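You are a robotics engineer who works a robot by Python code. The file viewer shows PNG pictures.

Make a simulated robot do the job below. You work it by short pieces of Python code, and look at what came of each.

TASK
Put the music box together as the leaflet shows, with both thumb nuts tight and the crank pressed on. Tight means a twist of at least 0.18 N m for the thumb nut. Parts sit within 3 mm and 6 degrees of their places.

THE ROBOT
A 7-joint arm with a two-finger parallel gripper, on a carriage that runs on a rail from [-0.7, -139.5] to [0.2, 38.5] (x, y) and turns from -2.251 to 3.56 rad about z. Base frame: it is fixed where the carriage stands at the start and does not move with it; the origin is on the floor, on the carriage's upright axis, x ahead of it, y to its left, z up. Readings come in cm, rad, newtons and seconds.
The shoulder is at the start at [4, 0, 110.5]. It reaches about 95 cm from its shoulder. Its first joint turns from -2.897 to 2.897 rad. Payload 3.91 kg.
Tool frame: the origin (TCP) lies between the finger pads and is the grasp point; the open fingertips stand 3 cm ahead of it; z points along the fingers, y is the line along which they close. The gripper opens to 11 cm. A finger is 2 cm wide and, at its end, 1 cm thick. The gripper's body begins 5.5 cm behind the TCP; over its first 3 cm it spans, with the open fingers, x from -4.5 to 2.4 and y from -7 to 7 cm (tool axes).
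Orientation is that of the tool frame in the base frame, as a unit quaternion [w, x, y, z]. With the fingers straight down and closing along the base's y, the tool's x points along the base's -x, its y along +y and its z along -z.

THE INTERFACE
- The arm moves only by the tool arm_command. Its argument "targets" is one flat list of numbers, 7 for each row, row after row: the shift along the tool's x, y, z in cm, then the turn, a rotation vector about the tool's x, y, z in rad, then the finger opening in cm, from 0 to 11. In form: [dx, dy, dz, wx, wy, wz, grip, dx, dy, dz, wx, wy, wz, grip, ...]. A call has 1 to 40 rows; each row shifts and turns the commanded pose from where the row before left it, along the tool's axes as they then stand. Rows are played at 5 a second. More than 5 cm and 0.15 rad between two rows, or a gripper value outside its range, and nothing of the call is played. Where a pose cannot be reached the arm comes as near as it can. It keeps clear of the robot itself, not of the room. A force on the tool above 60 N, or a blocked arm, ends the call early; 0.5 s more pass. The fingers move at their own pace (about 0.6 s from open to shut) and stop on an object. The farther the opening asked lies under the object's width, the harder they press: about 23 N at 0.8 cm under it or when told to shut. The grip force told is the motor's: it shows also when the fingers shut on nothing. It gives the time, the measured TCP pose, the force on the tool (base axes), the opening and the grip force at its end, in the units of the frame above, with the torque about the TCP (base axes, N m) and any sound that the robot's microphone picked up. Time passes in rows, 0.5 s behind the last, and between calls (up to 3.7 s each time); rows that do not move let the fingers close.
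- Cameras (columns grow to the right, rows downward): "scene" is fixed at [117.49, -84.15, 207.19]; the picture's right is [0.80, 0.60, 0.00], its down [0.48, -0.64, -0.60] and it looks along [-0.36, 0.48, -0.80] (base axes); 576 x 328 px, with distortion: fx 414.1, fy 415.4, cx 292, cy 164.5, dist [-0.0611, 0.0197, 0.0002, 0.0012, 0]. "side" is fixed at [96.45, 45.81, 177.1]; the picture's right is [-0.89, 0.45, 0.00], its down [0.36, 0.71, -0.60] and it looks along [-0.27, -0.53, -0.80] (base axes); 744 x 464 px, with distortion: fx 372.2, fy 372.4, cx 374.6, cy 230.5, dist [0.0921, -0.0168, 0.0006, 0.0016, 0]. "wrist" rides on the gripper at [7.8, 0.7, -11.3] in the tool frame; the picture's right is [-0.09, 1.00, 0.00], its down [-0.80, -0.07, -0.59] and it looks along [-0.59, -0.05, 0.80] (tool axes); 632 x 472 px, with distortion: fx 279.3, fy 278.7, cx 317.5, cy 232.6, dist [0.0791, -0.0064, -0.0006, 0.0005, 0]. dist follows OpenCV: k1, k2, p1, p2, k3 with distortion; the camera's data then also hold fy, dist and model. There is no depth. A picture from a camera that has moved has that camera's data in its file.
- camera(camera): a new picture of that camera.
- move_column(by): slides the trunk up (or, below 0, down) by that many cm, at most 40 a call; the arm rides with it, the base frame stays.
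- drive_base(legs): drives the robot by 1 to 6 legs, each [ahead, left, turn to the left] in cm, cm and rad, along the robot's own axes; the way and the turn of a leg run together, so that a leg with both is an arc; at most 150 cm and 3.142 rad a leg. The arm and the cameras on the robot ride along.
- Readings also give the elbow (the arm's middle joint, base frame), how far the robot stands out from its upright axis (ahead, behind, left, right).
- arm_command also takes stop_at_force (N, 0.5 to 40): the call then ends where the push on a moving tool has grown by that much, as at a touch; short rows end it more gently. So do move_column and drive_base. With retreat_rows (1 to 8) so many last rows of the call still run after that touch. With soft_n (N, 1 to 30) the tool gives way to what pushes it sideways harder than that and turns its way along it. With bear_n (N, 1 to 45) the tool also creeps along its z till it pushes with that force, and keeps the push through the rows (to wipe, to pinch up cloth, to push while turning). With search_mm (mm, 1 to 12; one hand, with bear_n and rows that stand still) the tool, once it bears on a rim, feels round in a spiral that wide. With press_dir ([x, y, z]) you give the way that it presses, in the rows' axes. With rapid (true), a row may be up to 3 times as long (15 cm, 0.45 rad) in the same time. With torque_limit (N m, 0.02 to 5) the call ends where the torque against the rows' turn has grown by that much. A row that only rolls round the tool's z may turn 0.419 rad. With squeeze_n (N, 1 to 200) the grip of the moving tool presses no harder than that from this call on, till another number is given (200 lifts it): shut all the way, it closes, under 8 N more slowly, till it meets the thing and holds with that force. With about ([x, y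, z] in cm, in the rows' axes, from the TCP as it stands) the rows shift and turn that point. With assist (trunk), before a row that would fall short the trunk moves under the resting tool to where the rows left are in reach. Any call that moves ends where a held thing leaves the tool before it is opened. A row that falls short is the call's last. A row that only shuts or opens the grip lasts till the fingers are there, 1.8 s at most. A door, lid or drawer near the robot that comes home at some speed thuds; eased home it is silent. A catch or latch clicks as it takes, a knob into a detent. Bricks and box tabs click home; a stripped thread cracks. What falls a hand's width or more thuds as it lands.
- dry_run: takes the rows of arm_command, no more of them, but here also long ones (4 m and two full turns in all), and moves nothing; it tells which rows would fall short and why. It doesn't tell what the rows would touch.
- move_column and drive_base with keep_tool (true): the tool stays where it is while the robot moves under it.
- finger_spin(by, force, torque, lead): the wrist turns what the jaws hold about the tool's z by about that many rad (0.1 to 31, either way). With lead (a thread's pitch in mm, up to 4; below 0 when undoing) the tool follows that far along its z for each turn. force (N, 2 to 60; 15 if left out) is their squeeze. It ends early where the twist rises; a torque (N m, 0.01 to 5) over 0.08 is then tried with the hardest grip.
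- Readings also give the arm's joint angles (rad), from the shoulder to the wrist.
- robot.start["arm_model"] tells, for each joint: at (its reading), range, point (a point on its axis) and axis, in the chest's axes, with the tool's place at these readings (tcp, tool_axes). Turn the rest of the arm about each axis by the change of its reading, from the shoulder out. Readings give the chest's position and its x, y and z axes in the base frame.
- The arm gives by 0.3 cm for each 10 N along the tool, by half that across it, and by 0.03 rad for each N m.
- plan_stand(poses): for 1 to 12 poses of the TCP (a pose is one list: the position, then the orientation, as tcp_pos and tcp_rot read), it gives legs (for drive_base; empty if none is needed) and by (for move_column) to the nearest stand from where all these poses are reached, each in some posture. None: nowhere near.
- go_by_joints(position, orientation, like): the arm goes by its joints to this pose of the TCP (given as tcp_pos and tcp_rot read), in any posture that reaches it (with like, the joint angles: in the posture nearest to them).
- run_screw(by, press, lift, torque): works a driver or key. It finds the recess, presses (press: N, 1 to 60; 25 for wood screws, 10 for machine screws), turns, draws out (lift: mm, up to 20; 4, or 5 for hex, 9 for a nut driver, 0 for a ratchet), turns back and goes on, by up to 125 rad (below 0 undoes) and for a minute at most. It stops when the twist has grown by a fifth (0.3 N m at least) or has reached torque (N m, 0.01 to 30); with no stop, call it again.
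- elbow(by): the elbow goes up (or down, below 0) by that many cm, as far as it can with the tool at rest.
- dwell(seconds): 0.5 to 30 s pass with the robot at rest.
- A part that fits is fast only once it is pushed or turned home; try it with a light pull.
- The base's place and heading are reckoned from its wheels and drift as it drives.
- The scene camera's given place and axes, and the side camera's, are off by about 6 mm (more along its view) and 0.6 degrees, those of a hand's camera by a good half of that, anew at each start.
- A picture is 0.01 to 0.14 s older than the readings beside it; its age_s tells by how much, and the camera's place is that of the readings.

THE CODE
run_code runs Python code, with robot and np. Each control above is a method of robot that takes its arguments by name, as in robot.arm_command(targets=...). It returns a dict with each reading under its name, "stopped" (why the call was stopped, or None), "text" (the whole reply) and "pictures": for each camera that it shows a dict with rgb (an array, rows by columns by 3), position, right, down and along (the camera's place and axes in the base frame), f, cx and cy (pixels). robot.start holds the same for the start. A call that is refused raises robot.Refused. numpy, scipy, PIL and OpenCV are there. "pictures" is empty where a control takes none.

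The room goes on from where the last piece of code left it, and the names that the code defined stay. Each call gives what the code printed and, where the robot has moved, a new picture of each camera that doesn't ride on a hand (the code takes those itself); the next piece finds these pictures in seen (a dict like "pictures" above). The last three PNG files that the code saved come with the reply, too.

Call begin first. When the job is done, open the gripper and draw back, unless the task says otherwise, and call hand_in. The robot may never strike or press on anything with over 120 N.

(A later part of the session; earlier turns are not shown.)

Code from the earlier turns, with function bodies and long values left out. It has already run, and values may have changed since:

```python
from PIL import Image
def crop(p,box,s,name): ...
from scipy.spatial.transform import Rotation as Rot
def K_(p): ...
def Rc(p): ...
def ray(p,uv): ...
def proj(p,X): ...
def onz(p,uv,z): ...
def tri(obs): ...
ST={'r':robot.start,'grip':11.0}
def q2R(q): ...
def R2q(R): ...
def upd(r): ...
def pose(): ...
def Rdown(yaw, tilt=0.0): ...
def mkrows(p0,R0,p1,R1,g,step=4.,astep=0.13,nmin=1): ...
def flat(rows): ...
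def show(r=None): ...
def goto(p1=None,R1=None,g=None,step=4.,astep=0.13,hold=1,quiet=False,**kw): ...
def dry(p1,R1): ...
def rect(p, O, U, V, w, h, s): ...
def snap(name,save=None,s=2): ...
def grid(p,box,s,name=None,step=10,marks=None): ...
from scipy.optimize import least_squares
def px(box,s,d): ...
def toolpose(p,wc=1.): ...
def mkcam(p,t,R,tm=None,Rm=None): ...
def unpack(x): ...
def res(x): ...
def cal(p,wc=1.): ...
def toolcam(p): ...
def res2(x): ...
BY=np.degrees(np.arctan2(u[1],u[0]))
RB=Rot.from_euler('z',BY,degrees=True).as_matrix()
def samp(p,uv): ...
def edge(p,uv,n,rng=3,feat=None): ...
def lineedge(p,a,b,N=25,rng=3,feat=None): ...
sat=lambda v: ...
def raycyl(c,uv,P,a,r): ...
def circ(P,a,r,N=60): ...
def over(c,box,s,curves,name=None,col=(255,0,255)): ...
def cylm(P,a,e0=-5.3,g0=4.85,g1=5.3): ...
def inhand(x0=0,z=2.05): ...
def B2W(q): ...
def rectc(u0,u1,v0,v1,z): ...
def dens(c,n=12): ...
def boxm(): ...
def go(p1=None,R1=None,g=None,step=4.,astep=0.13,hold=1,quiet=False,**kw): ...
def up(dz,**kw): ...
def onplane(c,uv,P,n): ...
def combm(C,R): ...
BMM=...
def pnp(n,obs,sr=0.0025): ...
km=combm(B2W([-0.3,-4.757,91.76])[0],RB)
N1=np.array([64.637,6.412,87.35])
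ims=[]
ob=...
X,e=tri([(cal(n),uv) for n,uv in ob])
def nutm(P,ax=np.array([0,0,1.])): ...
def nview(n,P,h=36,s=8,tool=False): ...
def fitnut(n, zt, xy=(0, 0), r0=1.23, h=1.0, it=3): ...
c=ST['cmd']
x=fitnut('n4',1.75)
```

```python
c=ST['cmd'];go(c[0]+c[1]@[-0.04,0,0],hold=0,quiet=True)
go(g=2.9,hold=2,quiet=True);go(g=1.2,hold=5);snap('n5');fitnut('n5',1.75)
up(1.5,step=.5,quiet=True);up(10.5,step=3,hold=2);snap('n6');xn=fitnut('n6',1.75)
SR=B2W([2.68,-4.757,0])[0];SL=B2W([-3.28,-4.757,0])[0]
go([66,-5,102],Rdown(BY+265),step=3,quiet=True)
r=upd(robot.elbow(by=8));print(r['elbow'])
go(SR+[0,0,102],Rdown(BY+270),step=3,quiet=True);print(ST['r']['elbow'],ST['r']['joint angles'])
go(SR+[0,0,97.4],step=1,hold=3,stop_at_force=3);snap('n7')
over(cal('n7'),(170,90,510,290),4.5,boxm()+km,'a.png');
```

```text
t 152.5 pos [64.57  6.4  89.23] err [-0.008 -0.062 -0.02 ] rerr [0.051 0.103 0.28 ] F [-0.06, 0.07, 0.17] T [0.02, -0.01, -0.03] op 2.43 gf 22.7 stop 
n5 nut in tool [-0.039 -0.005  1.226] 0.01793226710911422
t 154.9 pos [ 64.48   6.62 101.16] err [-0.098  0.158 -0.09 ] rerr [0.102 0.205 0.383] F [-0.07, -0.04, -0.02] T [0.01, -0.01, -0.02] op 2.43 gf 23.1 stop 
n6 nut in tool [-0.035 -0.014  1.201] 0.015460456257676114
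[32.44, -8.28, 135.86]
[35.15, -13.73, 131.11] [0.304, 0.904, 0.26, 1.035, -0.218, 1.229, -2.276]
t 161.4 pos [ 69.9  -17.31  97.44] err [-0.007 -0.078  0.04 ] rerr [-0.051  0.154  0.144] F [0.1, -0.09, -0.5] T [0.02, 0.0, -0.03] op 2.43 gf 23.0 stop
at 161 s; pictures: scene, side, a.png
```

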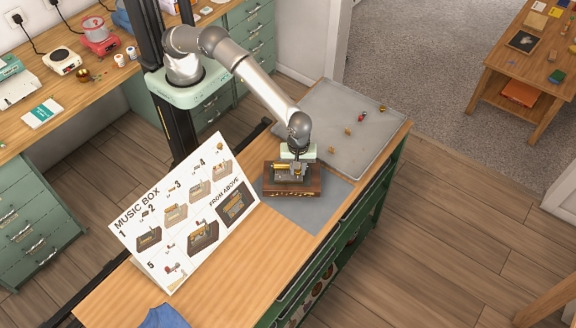

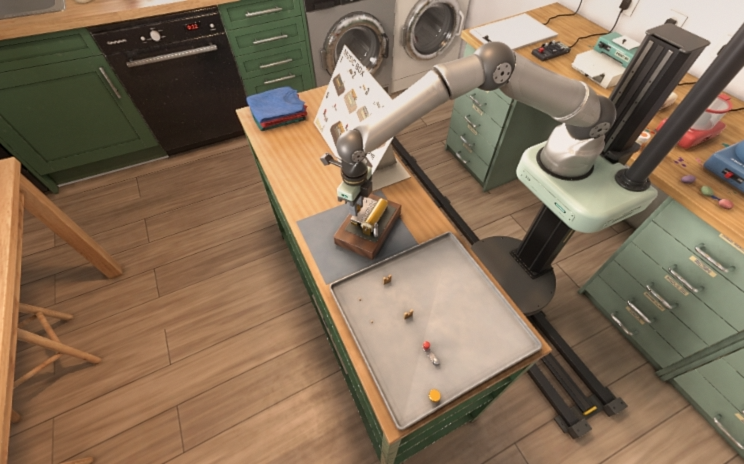

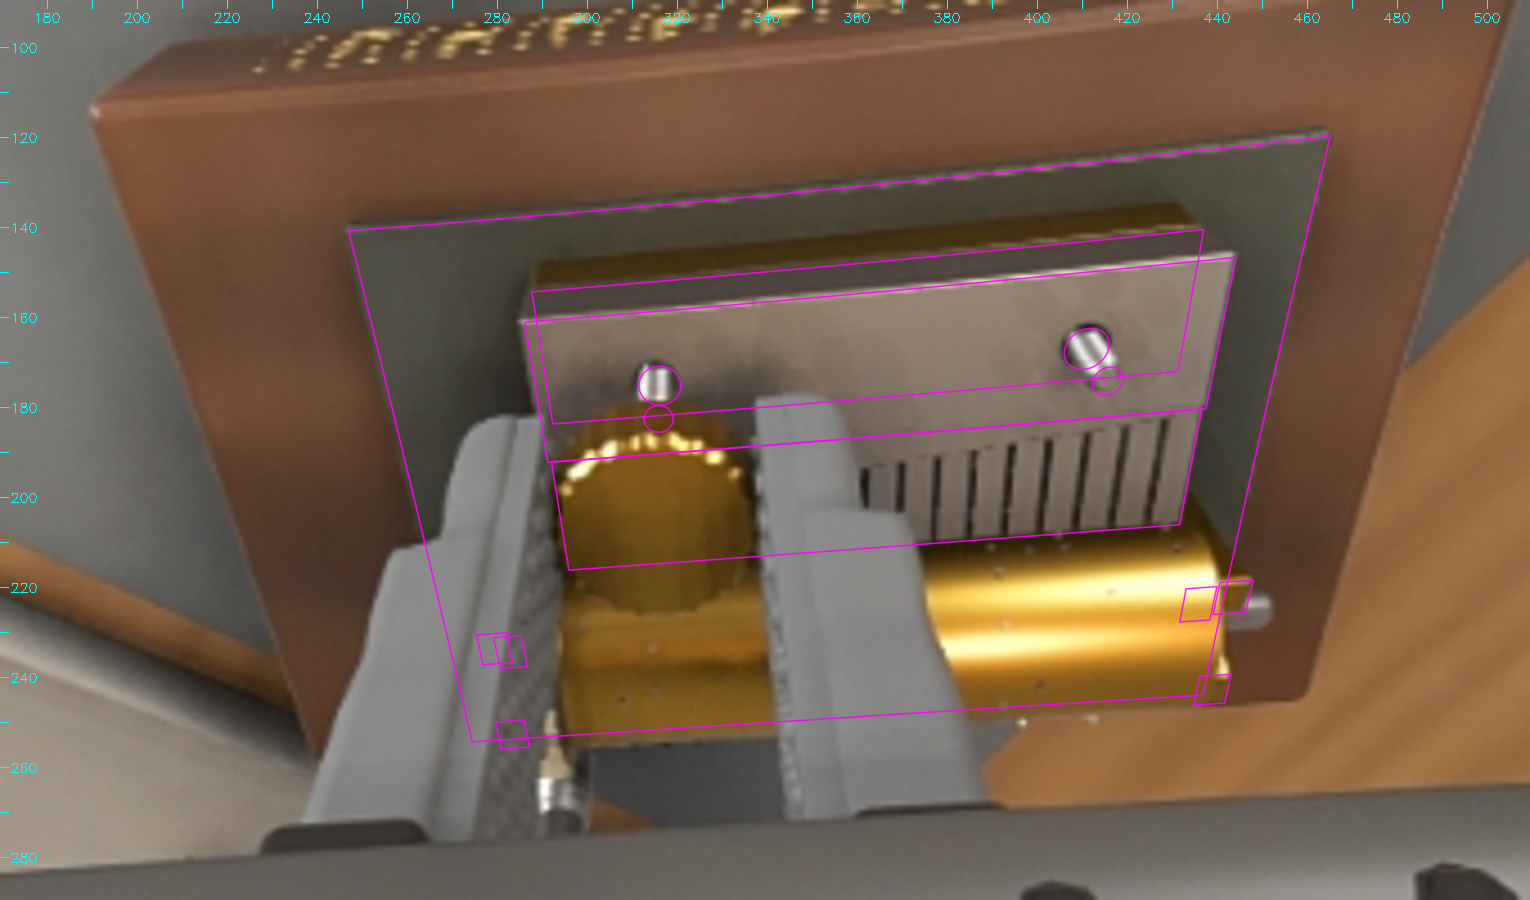

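```python
t2,R2=pnp('n7',px((170,90),4.5,dict(P_RF=(347,227),P_LF=(1329,132),LFo=(1252,578))))
St=(B2W([BMM['S_R']])-t2)@R2;print(St)
dlt=ST['cmd'][1]@np.array([St[0,0]+0.02,St[0,1],0]);print(dlt)
T2=ST['cmd'][0]+dlt*0.8
r=go([T2[0],T2[1],97.0],hold=1)
r=go([T2[0],T2[1],95.6],step=0.08,hold=0,stop_at_force=2.5);snap('n8')
print(r['text'])
over(cal('n8'),(250,130,400,250),8,boxm()[-3:]+km,'a.png');
```

```text
n7 pose-cmd [-0.03   0.033  0.026] [-0.023  0.032  0.146] rms px 0.10945839365762629
[[ 0.044 -0.008  4.626]]
[ 0.045 -0.047  0.   ]
t 162.0 pos [ 70.   -17.22  96.91] err [ 0.057  0.049 -0.09 ] rerr [-0.051  0.154  0.144] F [-0.1, -0.3, -0.3] T [0.01, 0.01, -0.01] op 2.43 gf 22.9 stop 
t 165.4 pos [ 70.08 -17.18  95.91] err [0.137 0.089 0.   ] rerr [-0.051  0.154  0.144] F [-0.4, 0.2, -0.5] T [-0.02, 0.04, -0.01] op 2.43 gf 22.7 stop stopped in row 14: the force on the tool changed by as much as was asked; the commanded pose now lies on the row's line, as far along as the tool got
time_s: 165.4
tcp_pos: [70.08, -17.18, 95.91]
tcp_rot: [0.001, 0.893, -0.449, -0.001]
force: [-0.4, 0.2, -0.5]
wrist_torque: [-0.02, 0.04, -0.01]
opening: 2.43
grip_force: 22.7
joint angles: [0.304, 0.97, 0.251, 1.084, -0.232, 1.115, -2.267]
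elbow: [36.19, -14.37, 129.04]
joints allow a turn about the tool's z of: [5.76, -0.873]
trunk travel left (down, up): [-55.1, 3.9]
robot x, y, heading: [-0.07, -4.97, -0.003]
stands out: [76.3, 20.9, 64.8, 155.3]
chest position: [0.08, -5.26, 110.54]
chest axes: [[1.0, 0.0, 0.0], [0.0, 1.0, 0.0], [0.0, 0.0, 1.0]]
stopped in row 14: the force on the tool changed by as much as was asked; the commanded pose now lies on the row's line, as far along as the tool got
at 165 s; pictures: scene, side, a.png
```

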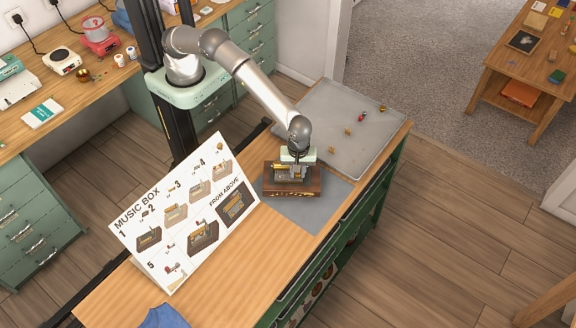

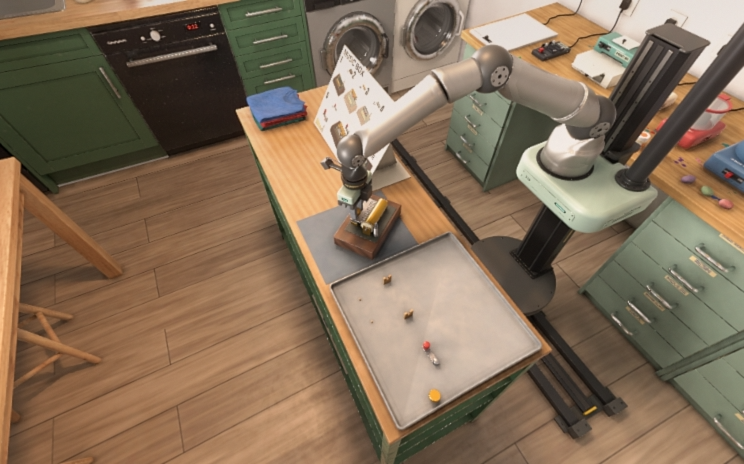

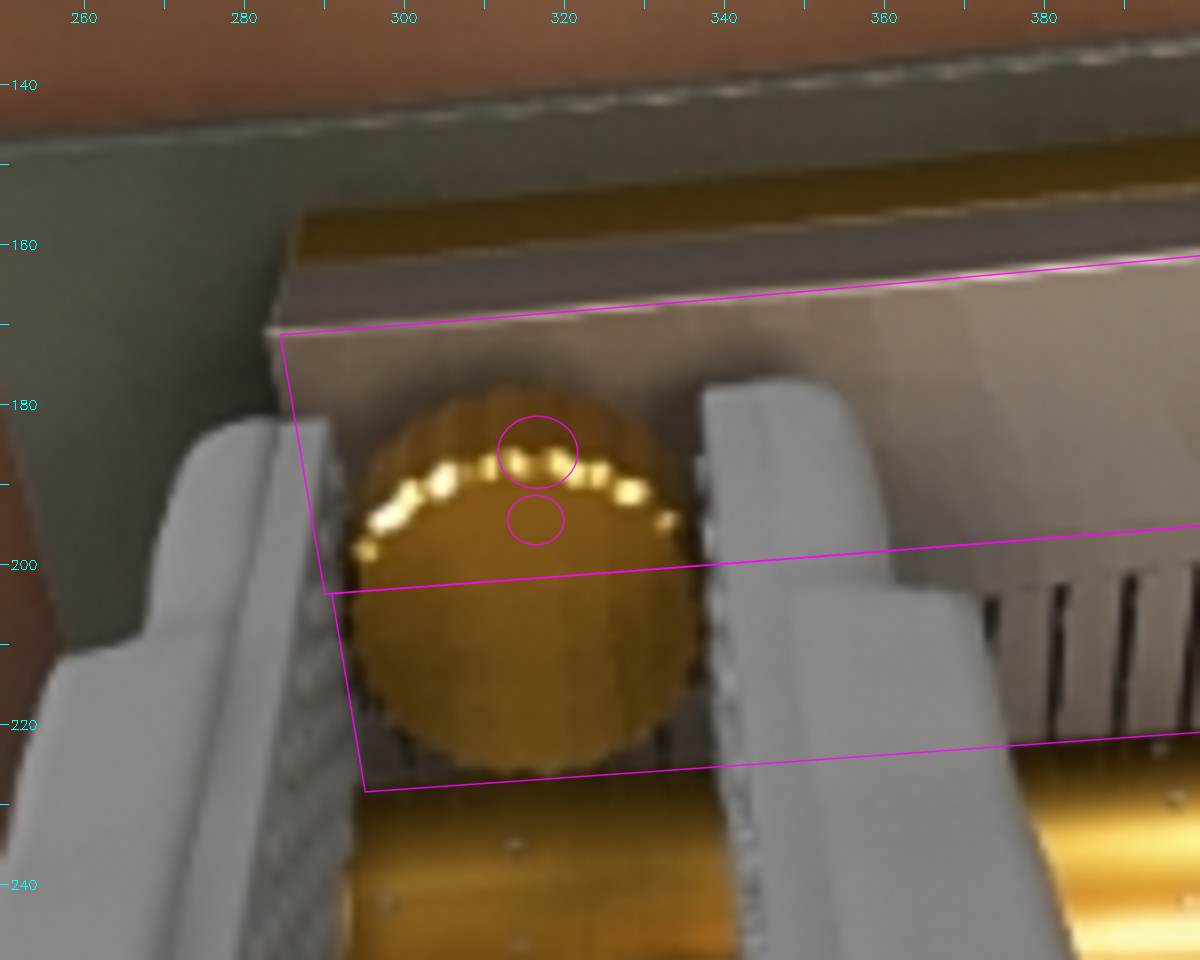

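```python
def raw(rows,**kw):
    r=upd(robot.arm_command(targets=flat(rows),**kw));ST['cmd']=pose();ST['grip']=rows[-1][6];show(r);return r
g=ST['grip']
r=raw([[0,0,0,0,0,0,g]]*3+[[0,0,0,0,0,0.2,g]]*22+[[0,0,0,0,0,0,g]]*3,bear_n=3,torque_limit=0.15)
print(r['elbow'],r['joint angles'])
snap('n9');over(cal('n9'),(170,90,510,290),4.5,boxm()+km,'a.png');
```

```text
t 171.2 pos [70.0, -17.33, 95.95] yaw 54.16 z [-0.001 -0.003 -1.   ] F [1.4, -0.5, -0.2] T [-0.02, -0.05, -0.05] open 2.43 gf 23.5 stop None
    {'mean force': [0.37, 0.44, 2.82], "joints allow a turn about the tool's z of": [1.396, -5.411]}
[38.28, -3.56, 127.29] [-0.112, 1.033, -0.602, 1.086, 0.553, 1.173, 1.733]
at 171 s; pictures: scene, side, a.png
```

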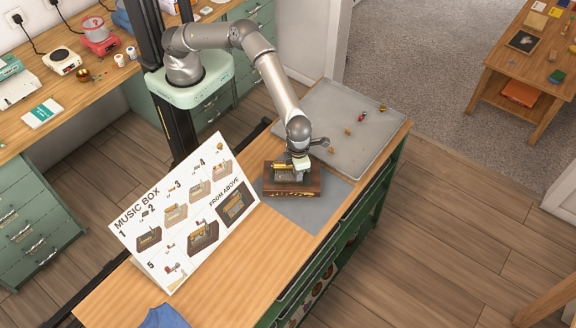

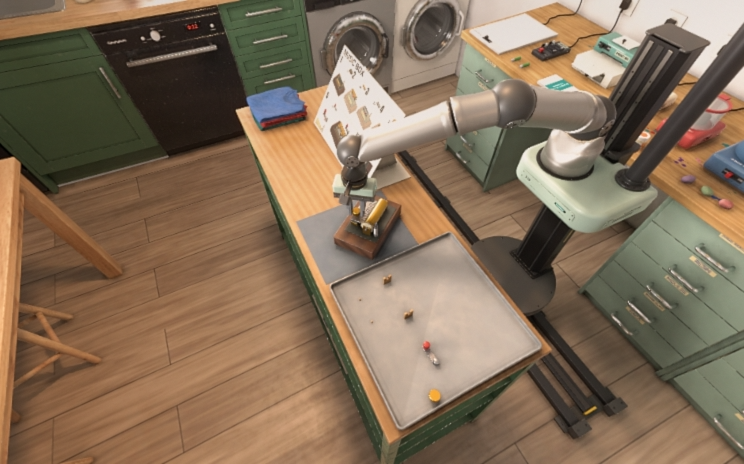

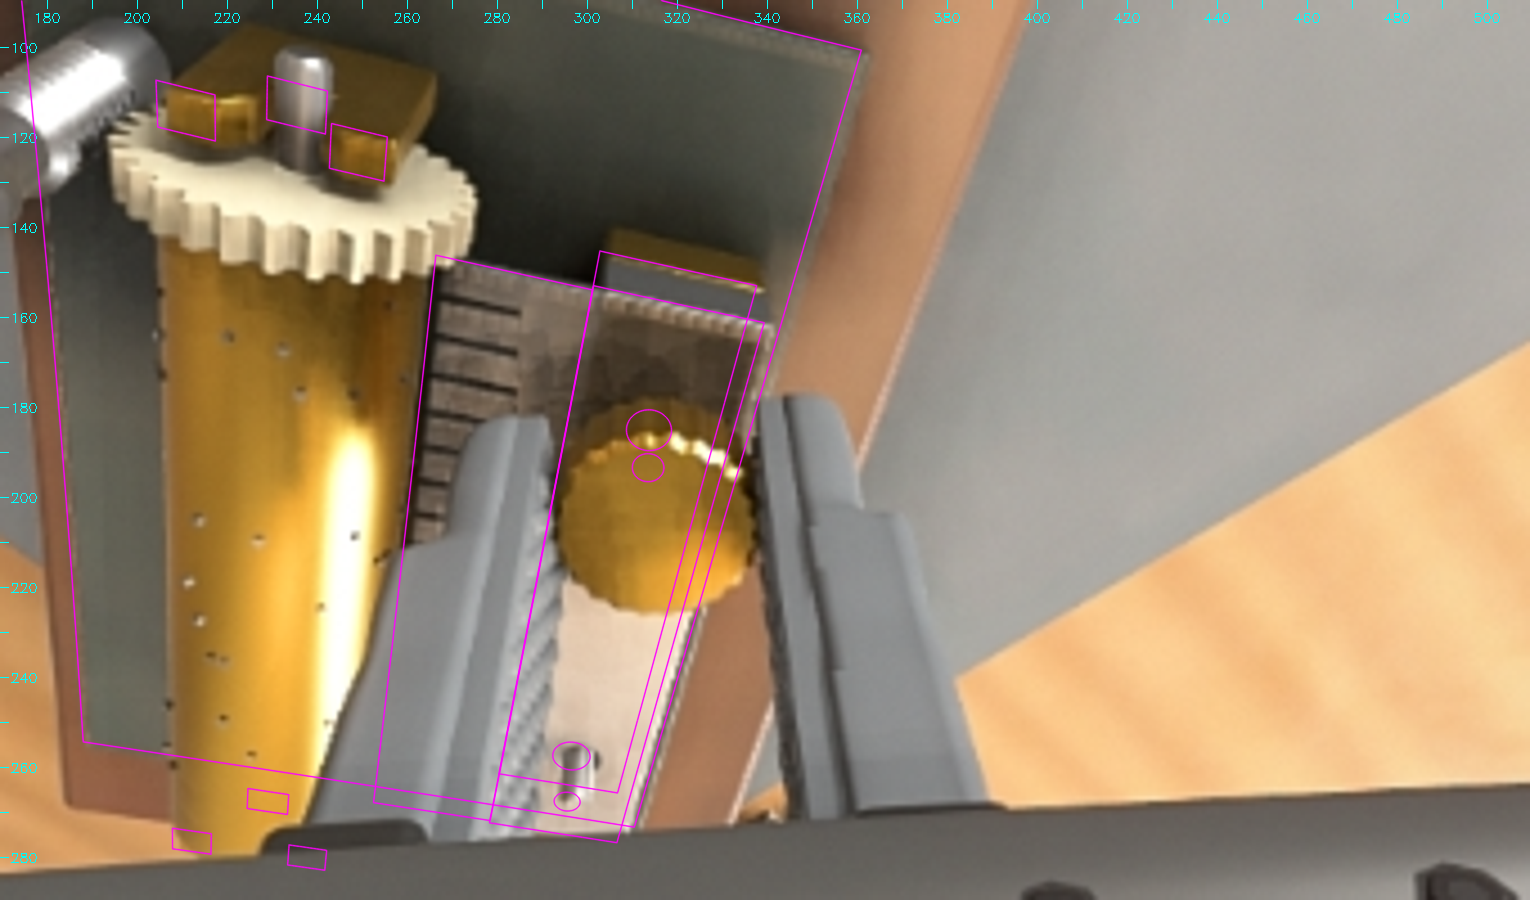

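```python
go(g=3.6,hold=3);snap('n10');fitnut('n10',1.75)
p=ST['cmd'][0];go(p,Rdown(127),hold=2);snap('n11');fitnut('n11',1.75)
go(p,Rdown(217),hold=2);snap('n12');fitnut('n12',1.75)
Image.fromarray(np.hstack([nview(n,np.array([0,0,1.75]),h=30,tool=True) for n in('n10','n11','n12')])).save('a.png')
```

```text
t 172.4 pos [ 70.   -17.33  95.95] err [0. 0. 0.] rerr [0.    0.    0.102] F [0.37, 0.13, 0.2] T [-0.03, 0.02, 0.03] op 3.61 gf 0.1 stop 
n10 nut in tool [-0.01  -0.03   1.222] 0.025008082419277544
t 174.9 pos [ 70.07 -17.21  95.86] err [ 0.07  0.12 -0.09] rerr [0.307 0.103 0.28 ] F [0.11, 0.34, 0.13] T [0.01, 0.0, -0.03] op 3.61 gf 0.1 stop 
n11 nut in tool [-0.057 -0.058  1.224] 0.017650003175338158
t 178.1 pos [ 70.03 -17.24  95.84] err [ 0.03  0.09 -0.11] rerr [ 0.145 -0.072  0.196] F [0.04, -0.23, 0.05] T [0.01, -0.06, 0.0] op 3.61 gf 0.1 stop 
n12 nut in tool [-0.086  0.065  1.217] 0.01798676674678168
n10 (285, 170, 345, 230)
n11 (285, 170, 345, 230)
n12 (285, 170, 345, 230)
at 178 s; pictures: scene, side, a.png
```

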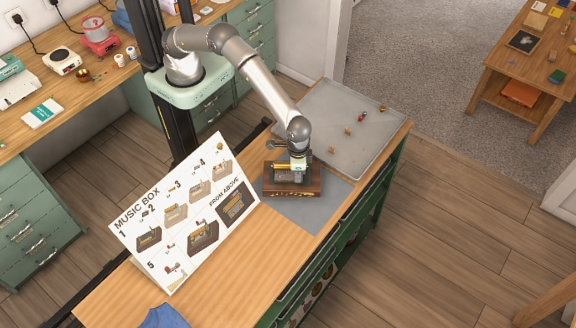

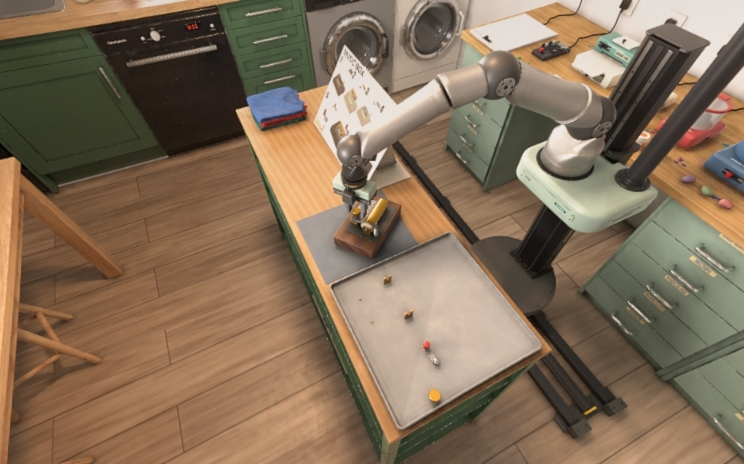

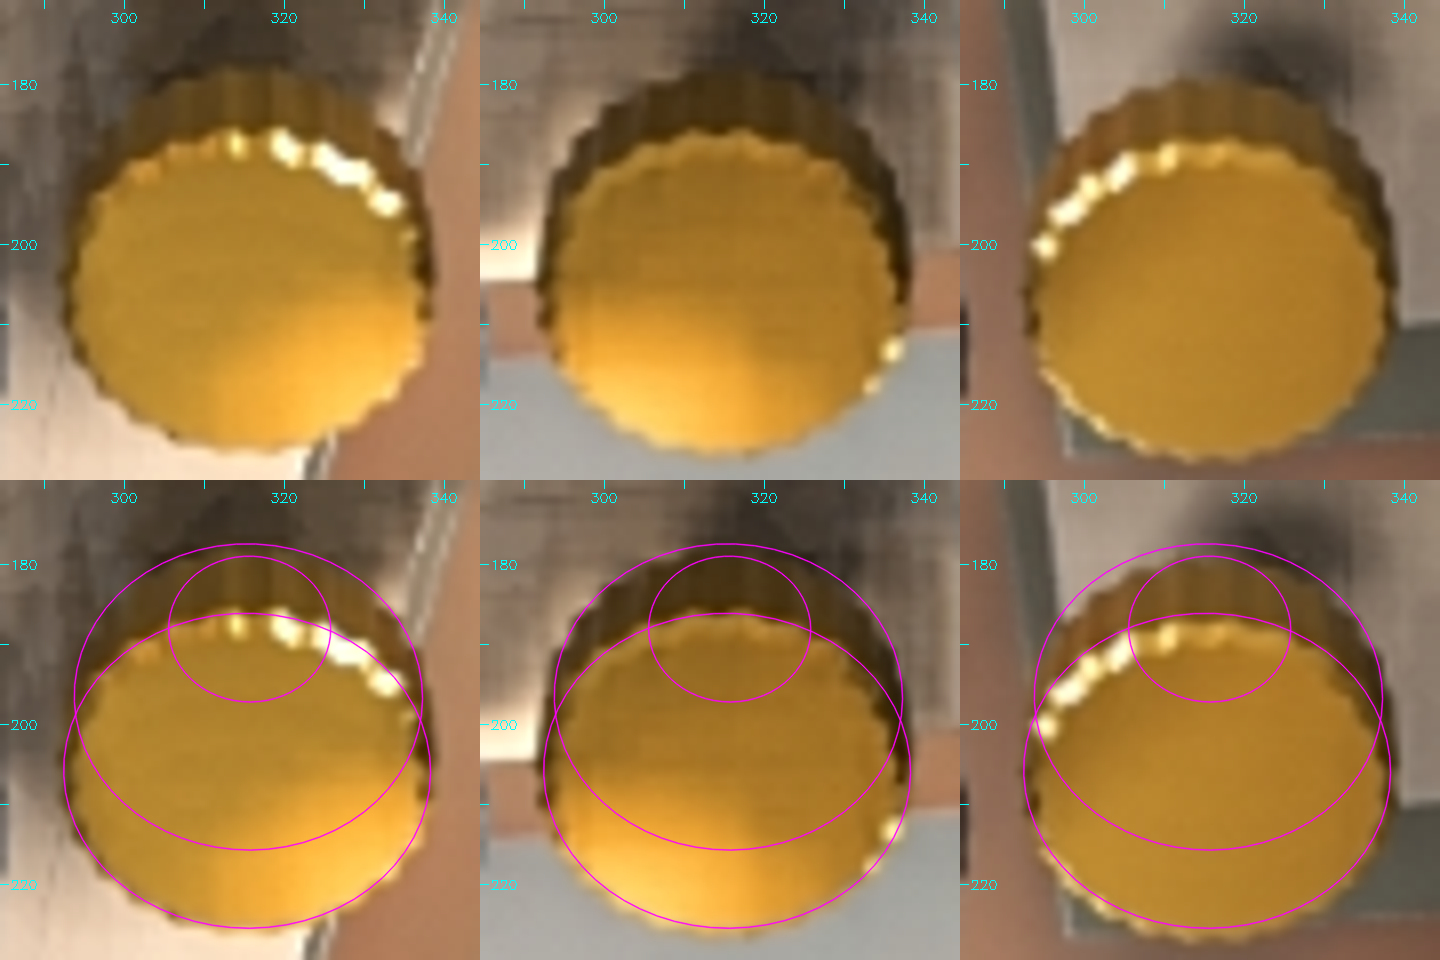

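```python
go(p+RB@[-0.02,0.03,0],hold=0,quiet=True)
r=upd(robot.finger_spin(by=12.6,force=15,torque=0.25,lead=0.8));ST['cmd']=pose();print(r['text'])
snap('n13');fitnut('n13',1.75);over(cal('n13'),(170,90,510,290),4.5,boxm()+km,'a.png');
```

```text
time_s: 215.4
tcp_pos: [69.89, -17.16, 95.75]
tcp_rot: [0.001, 0.954, 0.299, 0.004]
force: [-0.3, -0.9, -0.1]
mean force: [-0.1, -0.14, -0.21]
wrist_torque: [0.01, 0.01, 0.05]
opening: 3.8
grip_force: 0.1
joint angles: [-0.077, 1.012, -0.524, 1.098, 0.489, 1.141, 2.098]
elbow: [38.03, -4.44, 127.96]
trunk travel left (down, up): [-55.1, 3.9]
robot x, y, heading: [-0.07, -4.97, -0.003]
stands out: [79.2, 20.9, 64.8, 155.3]
chest position: [0.08, -5.25, 110.54]
chest axes: [[1.0, 0.0, 0.0], [0.0, 1.0, 0.0], [0.0, 0.0, 1.0]]
fingers rolled: 12.601
strokes: 5
n13 nut in tool [ 0.017 -0.014  1.238] 0.017453008125722036
at 215 s; pictures: scene, side, a.png
```

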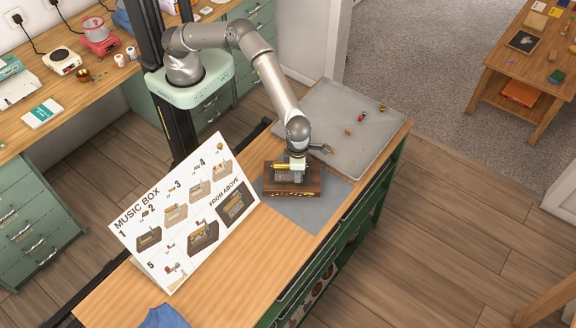

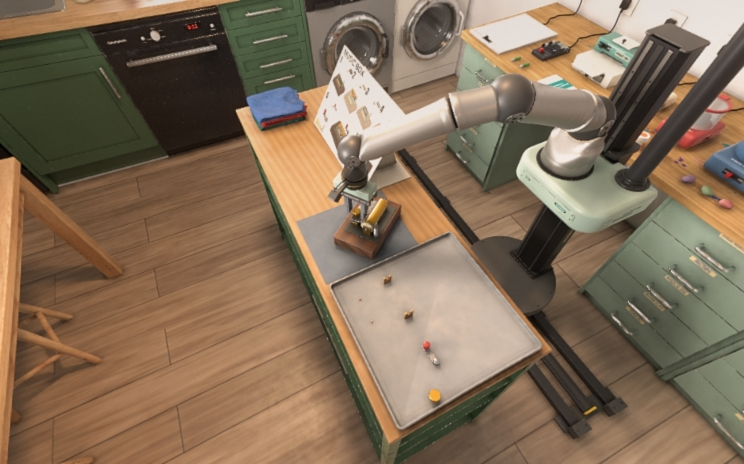

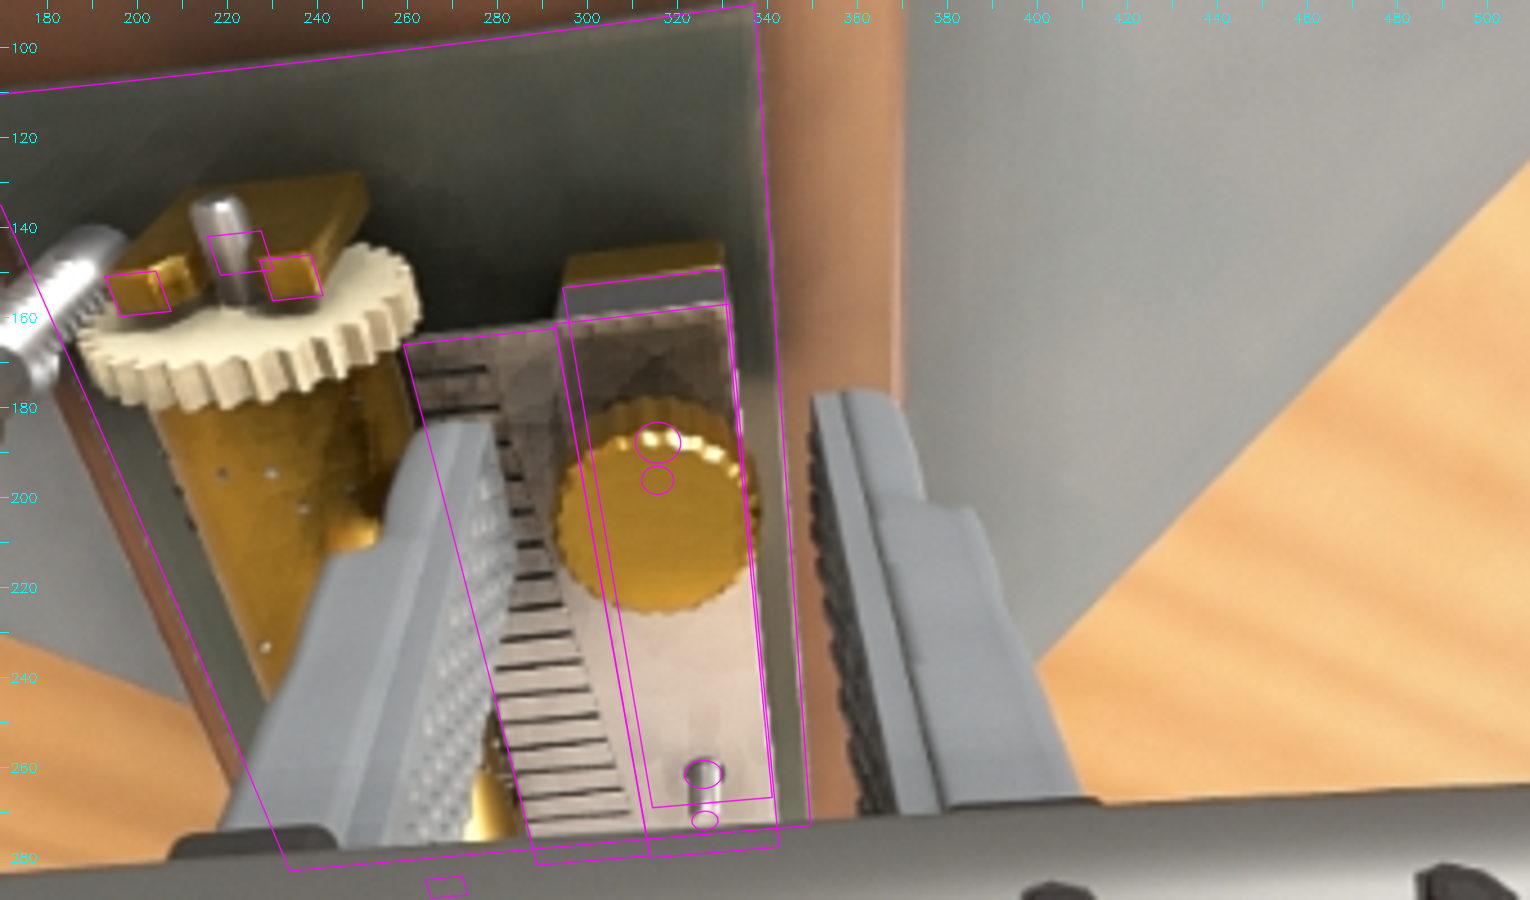

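```python
r=upd(robot.finger_spin(by=12.6,force=15,torque=0.25,lead=0.8));ST['cmd']=pose();print(r['text'])
snap('n14');fitnut('n14',1.75);over(cal('n14'),(150,60,490,290),4.5,boxm()+km,'a.png');
```

```text
time_s: 256.5
tcp_pos: [69.94, -17.23, 95.69]
tcp_rot: [0.001, 0.751, 0.661, 0.002]
force: [-0.2, 0.8, -1.0]
mean force: [0.04, 0.07, 0.08]
wrist_torque: [0.02, -0.02, 0.01]
opening: 3.76
grip_force: 0.1
joint angles: [0.016, 0.981, -0.325, 1.091, 0.302, 1.11, 1.36]
elbow: [37.49, -6.94, 128.81]
trunk travel left (down, up): [-55.1, 3.9]
robot x, y, heading: [-0.07, -4.97, -0.003]
stands out: [75.8, 20.9, 64.8, 155.3]
chest position: [0.08, -5.25, 110.54]
chest axes: [[1.0, 0.0, 0.0], [0.0, 1.0, 0.0], [0.0, 0.0, 1.0]]
fingers rolled: 8.395
strokes: 5
stopped: it turns too hard, or the strokes slip, at about 0.21 N m
n14 nut in tool [-0.072  0.022  1.23 ] 0.023347690030210533
at 257 s; pictures: scene, side, a.png
```

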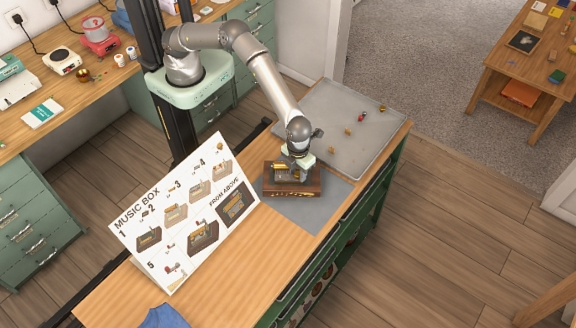

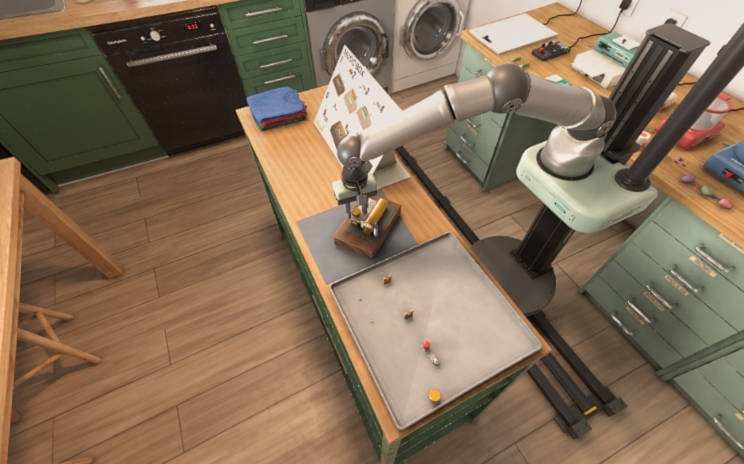

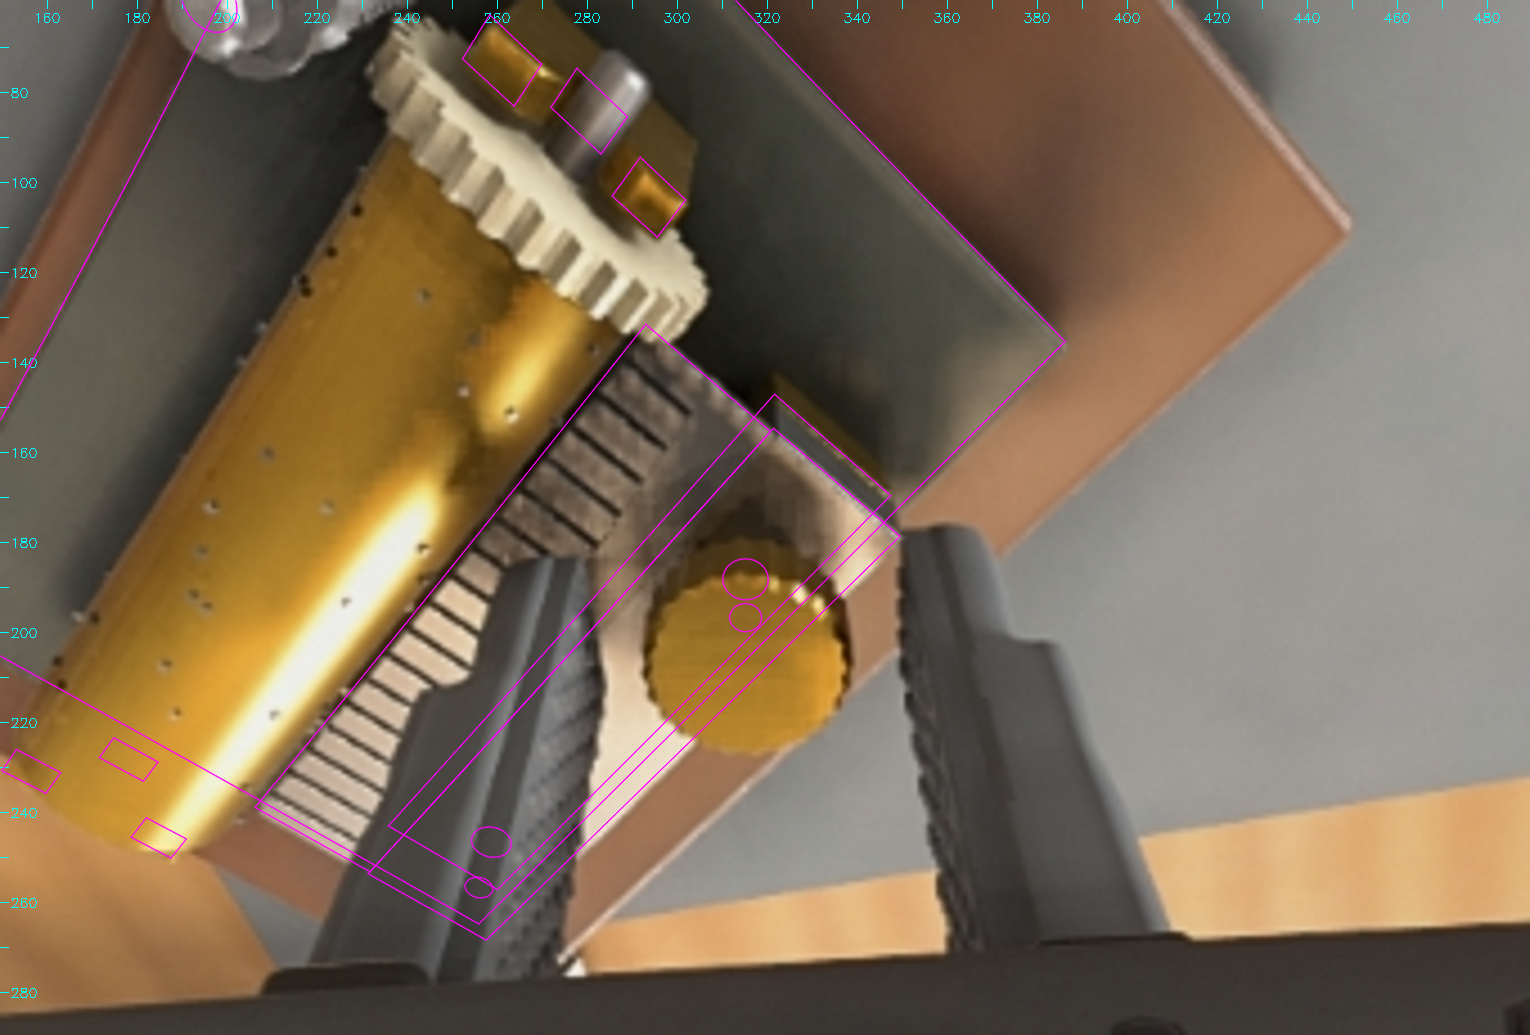

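```python
def meanT(n=6):
    Ts=[];Fs=[]
    for i in range(n):
        r=upd(robot.dwell(seconds=0.5));Ts.append(r['wrist_torque']);Fs.append(r.get('mean force',r['force']))
    return np.mean(Ts,0),np.mean(Fs,0)
def tighten(aim=0.26,da=0.03,nmax=14):
    T0,F0=meanT();print('zero',T0,F0)
    go(g=2.8,hold=1,quiet=True);go(g=0,hold=5,squeeze_n=200);print('gripped',*meanT())
    a=0
    for i in range(nmax):
        c=ST['cmd'];r=go(c[0],c[1]@Rot.from_rotvec([0,0,da]).as_matrix(),astep=0.015,hold=1,quiet=True);a+=da
        T,F=meanT(4);print('%.3f'%a,T,F,r['opening'],r['grip_force'],[k for k in r if 'sound' in k or 'hear' in k])
        if abs(T[2])>aim: break
    return a
ST['grip']=3.76
a=tighten(nmax=10)
```

```text
zero [-0.005  0.007  0.008] [-0.013 -0.123 -0.118]
t 261.9 pos [ 69.94 -17.23  95.69] err [0. 0. 0.] rerr [0. 0. 0.] F [0.22, 0.1, 0.07] T [0.01, 0.04, 0.04] op 2.37 gf 22.9 stop 
gripped [ 0.    -0.     0.018] [ 0.187  0.14  -0.11 ]
0.030 [0.003 0.015 0.06 ] [-0.21   0.135  0.155] 2.37 23.0 []
0.060 [ 0.01  -0.005  0.065] [0.223 0.272 0.018] 2.37 22.5 []
0.090 [ 0.007 -0.003  0.055] [-0.03   0.198 -0.002] 2.37 22.7 []
0.120 [ 0.01  -0.01   0.068] [ 0.013  0.07  -0.025] 2.37 23.0 []
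0.150 [0.005 0.008 0.068] [-0.102 -0.008  0.117] 2.37 22.8 []
0.180 [-0.007  0.003  0.065] [ 0.01  -0.017 -0.063] 2.37 23.2 []
0.210 [0.007 0.03  0.053] [ 0.13  -0.198  0.11 ] 2.37 22.9 []
0.240 [-0.018 -0.013  0.042] [-0.017 -0.053  0.063] 2.37 23.3 []
0.270 [-0.01  -0.013  0.058] [ 0.11  -0.115 -0.058] 2.37 23.2 []
0.300 [-0.013 -0.003  0.052] [ 0.19  -0.112 -0.128] 2.37 22.9 []
at 294 s; pictures: scene, side
```

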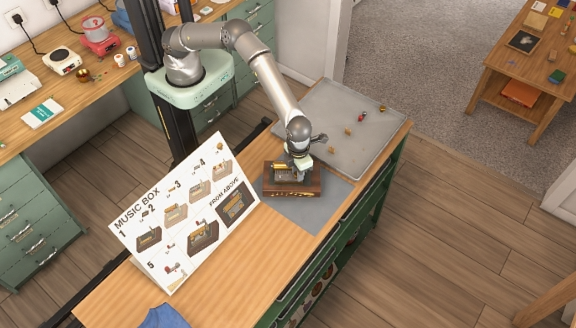

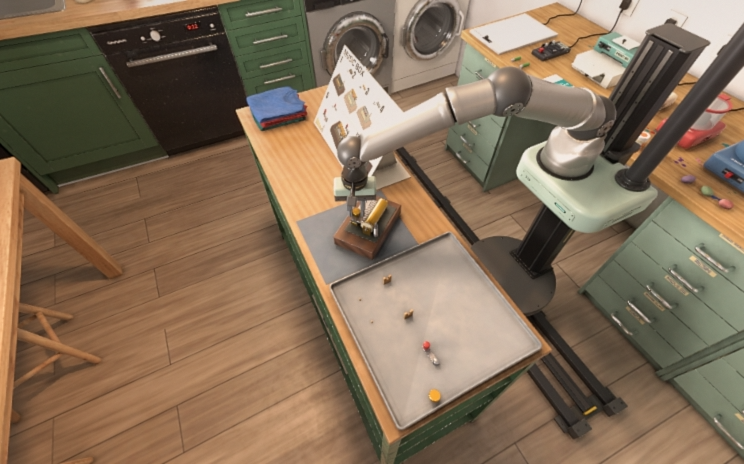

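```python
snap('n15')
c=ST['cmd'];r=go(c[0],c[1]@Rot.from_rotvec([0,0,0.1]).as_matrix(),astep=0.02,hold=0)
snap('n16')
over(cal('n16'),(150,60,490,290),4.5,boxm()+km,'a.png');
def topview(n,C,z,w=2,s=150):
    c=cal(n);return rect(c,[C[0]-w,C[1]+w,z],np.array([1.,0,0]),np.array([0,-1.,0]),2*w,2*w,s)
def topview_t(n,z=1.72,w=1.8,s=130):
    c=toolcam(n);return rect(c,[w,-w,z],np.array([0,1.,0]),np.array([-1.,0,0]),2*w,2*w,s)
Image.fromarray(np.hstack([topview_t(n) for n in('n14','n15','n16')])).save('b.png')
```

```text
t 295.2 pos [ 69.95 -17.23  95.69] err [0.01 0.   0.  ] rerr [-0.208  0.034  0.568] F [0.5, 1.0, 0.8] T [0.01, -0.03, 0.22] op 2.37 gf 22.6 stop
at 295 s; pictures: scene, side, a.png, b.png
```

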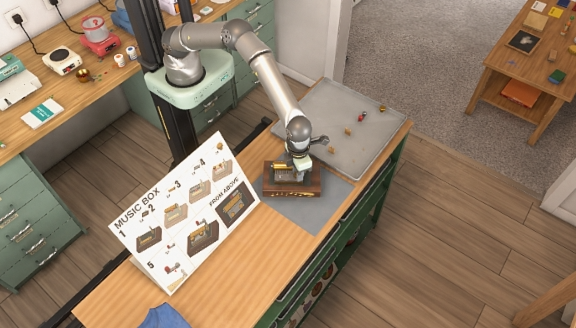

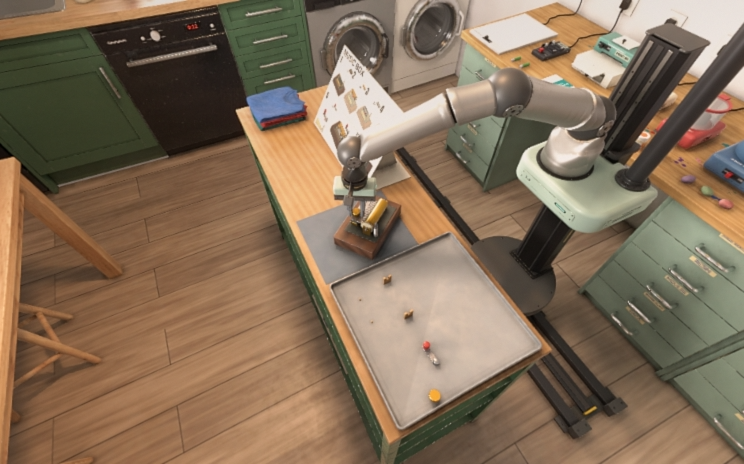

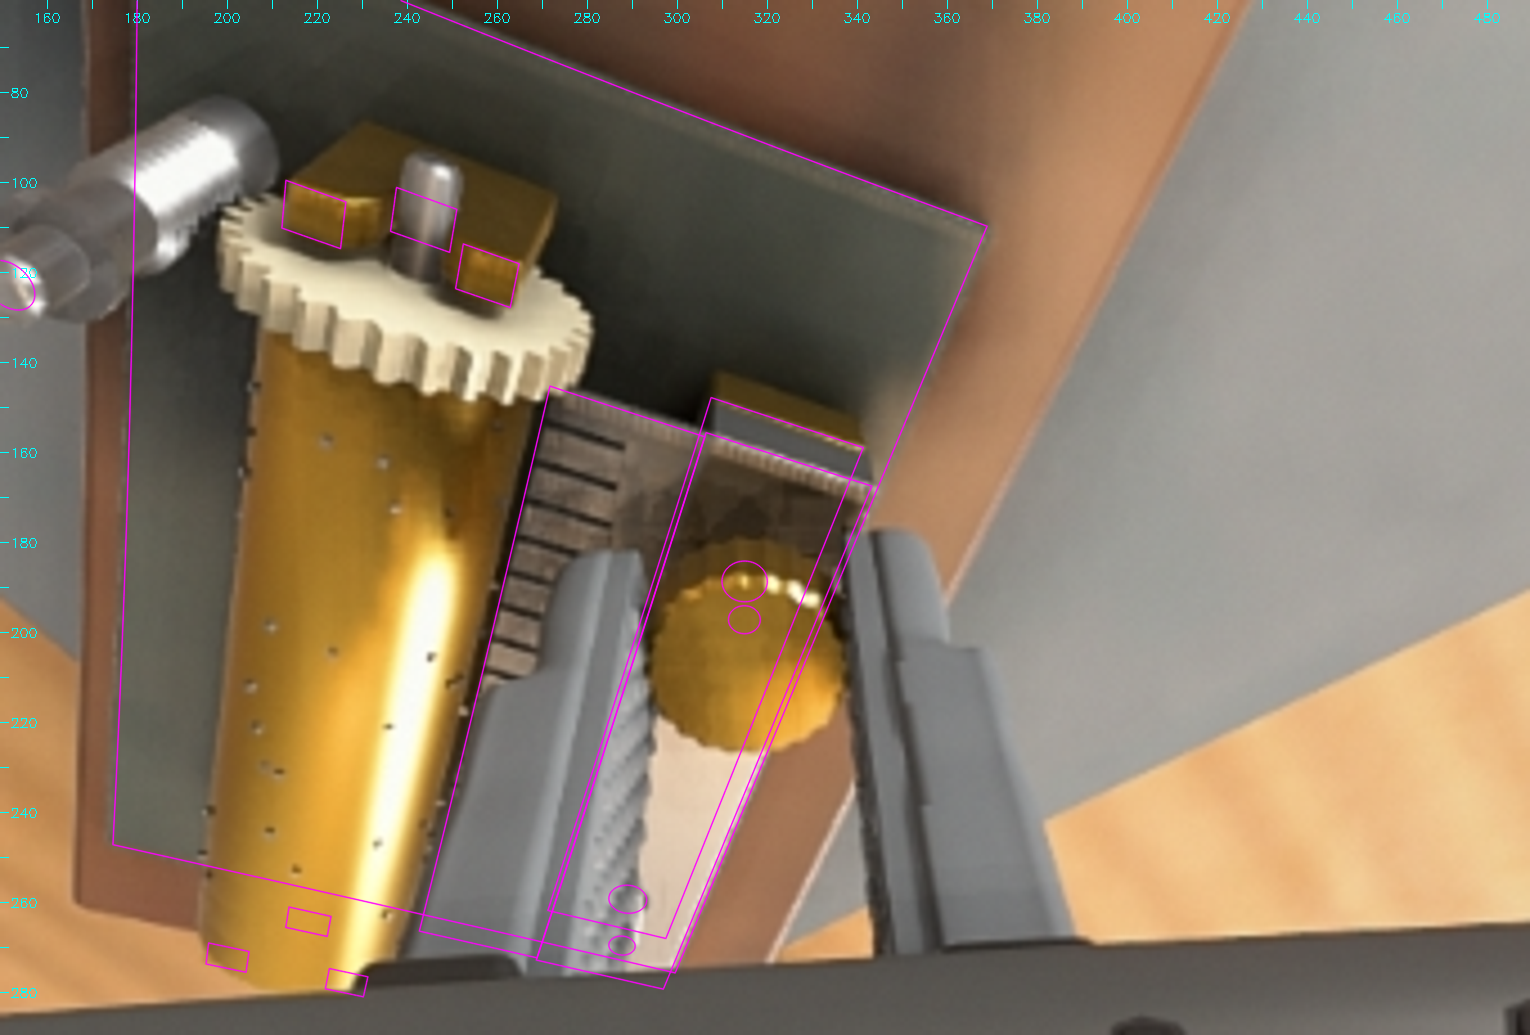

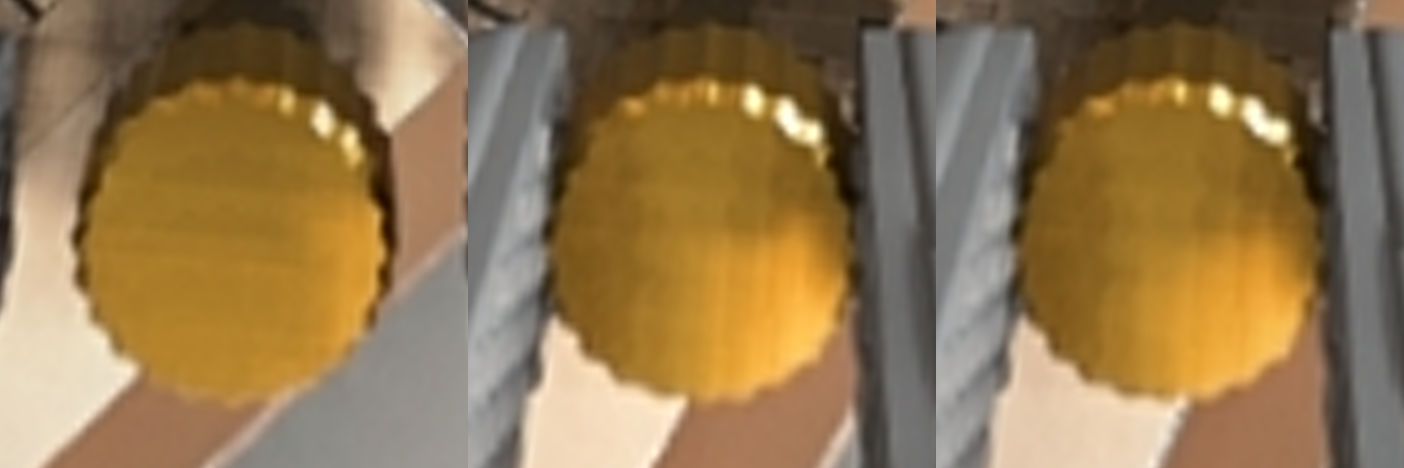

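```python
for i in range(4):
    r=upd(robot.dwell(seconds=0.5));print(r['wrist_torque'])
def twist(da,astep=0.02,n=3,**kw):
    c=ST['cmd'];r=go(c[0],c[1]@Rot.from_rotvec([0,0,da]).as_matrix(),astep=astep,hold=0,quiet=True,**kw)
    Ts=[r['wrist_torque'][2]]+[upd(robot.dwell(seconds=0.5))['wrist_torque'][2] for i in range(n)]
    print('turn',da,'Tz',Ts,'F',r['force'],'op',r['opening'],r['stopped'],[ (k,r[k]) for k in r if k not in robot.start and k not in('text','pictures') and not k.startswith('joints')]);return Ts
twist(0.04);snap('n17')
Image.fromarray(np.hstack([topview_t(n) for n in('n15','n16','n17')])).save('b.png')
```

```text
[-0.02, 0.0, 0.04]
[0.04, 0.02, 0.04]
[-0.02, 0.01, 0.06]
[-0.03, 0.01, 0.11]
turn 0.04 Tz [0.24, 0.09, 0.07, 0.06] F [0.4, 0.3, 1.2] op 2.37 None []
at 299 s; pictures: scene, side, b.png
```

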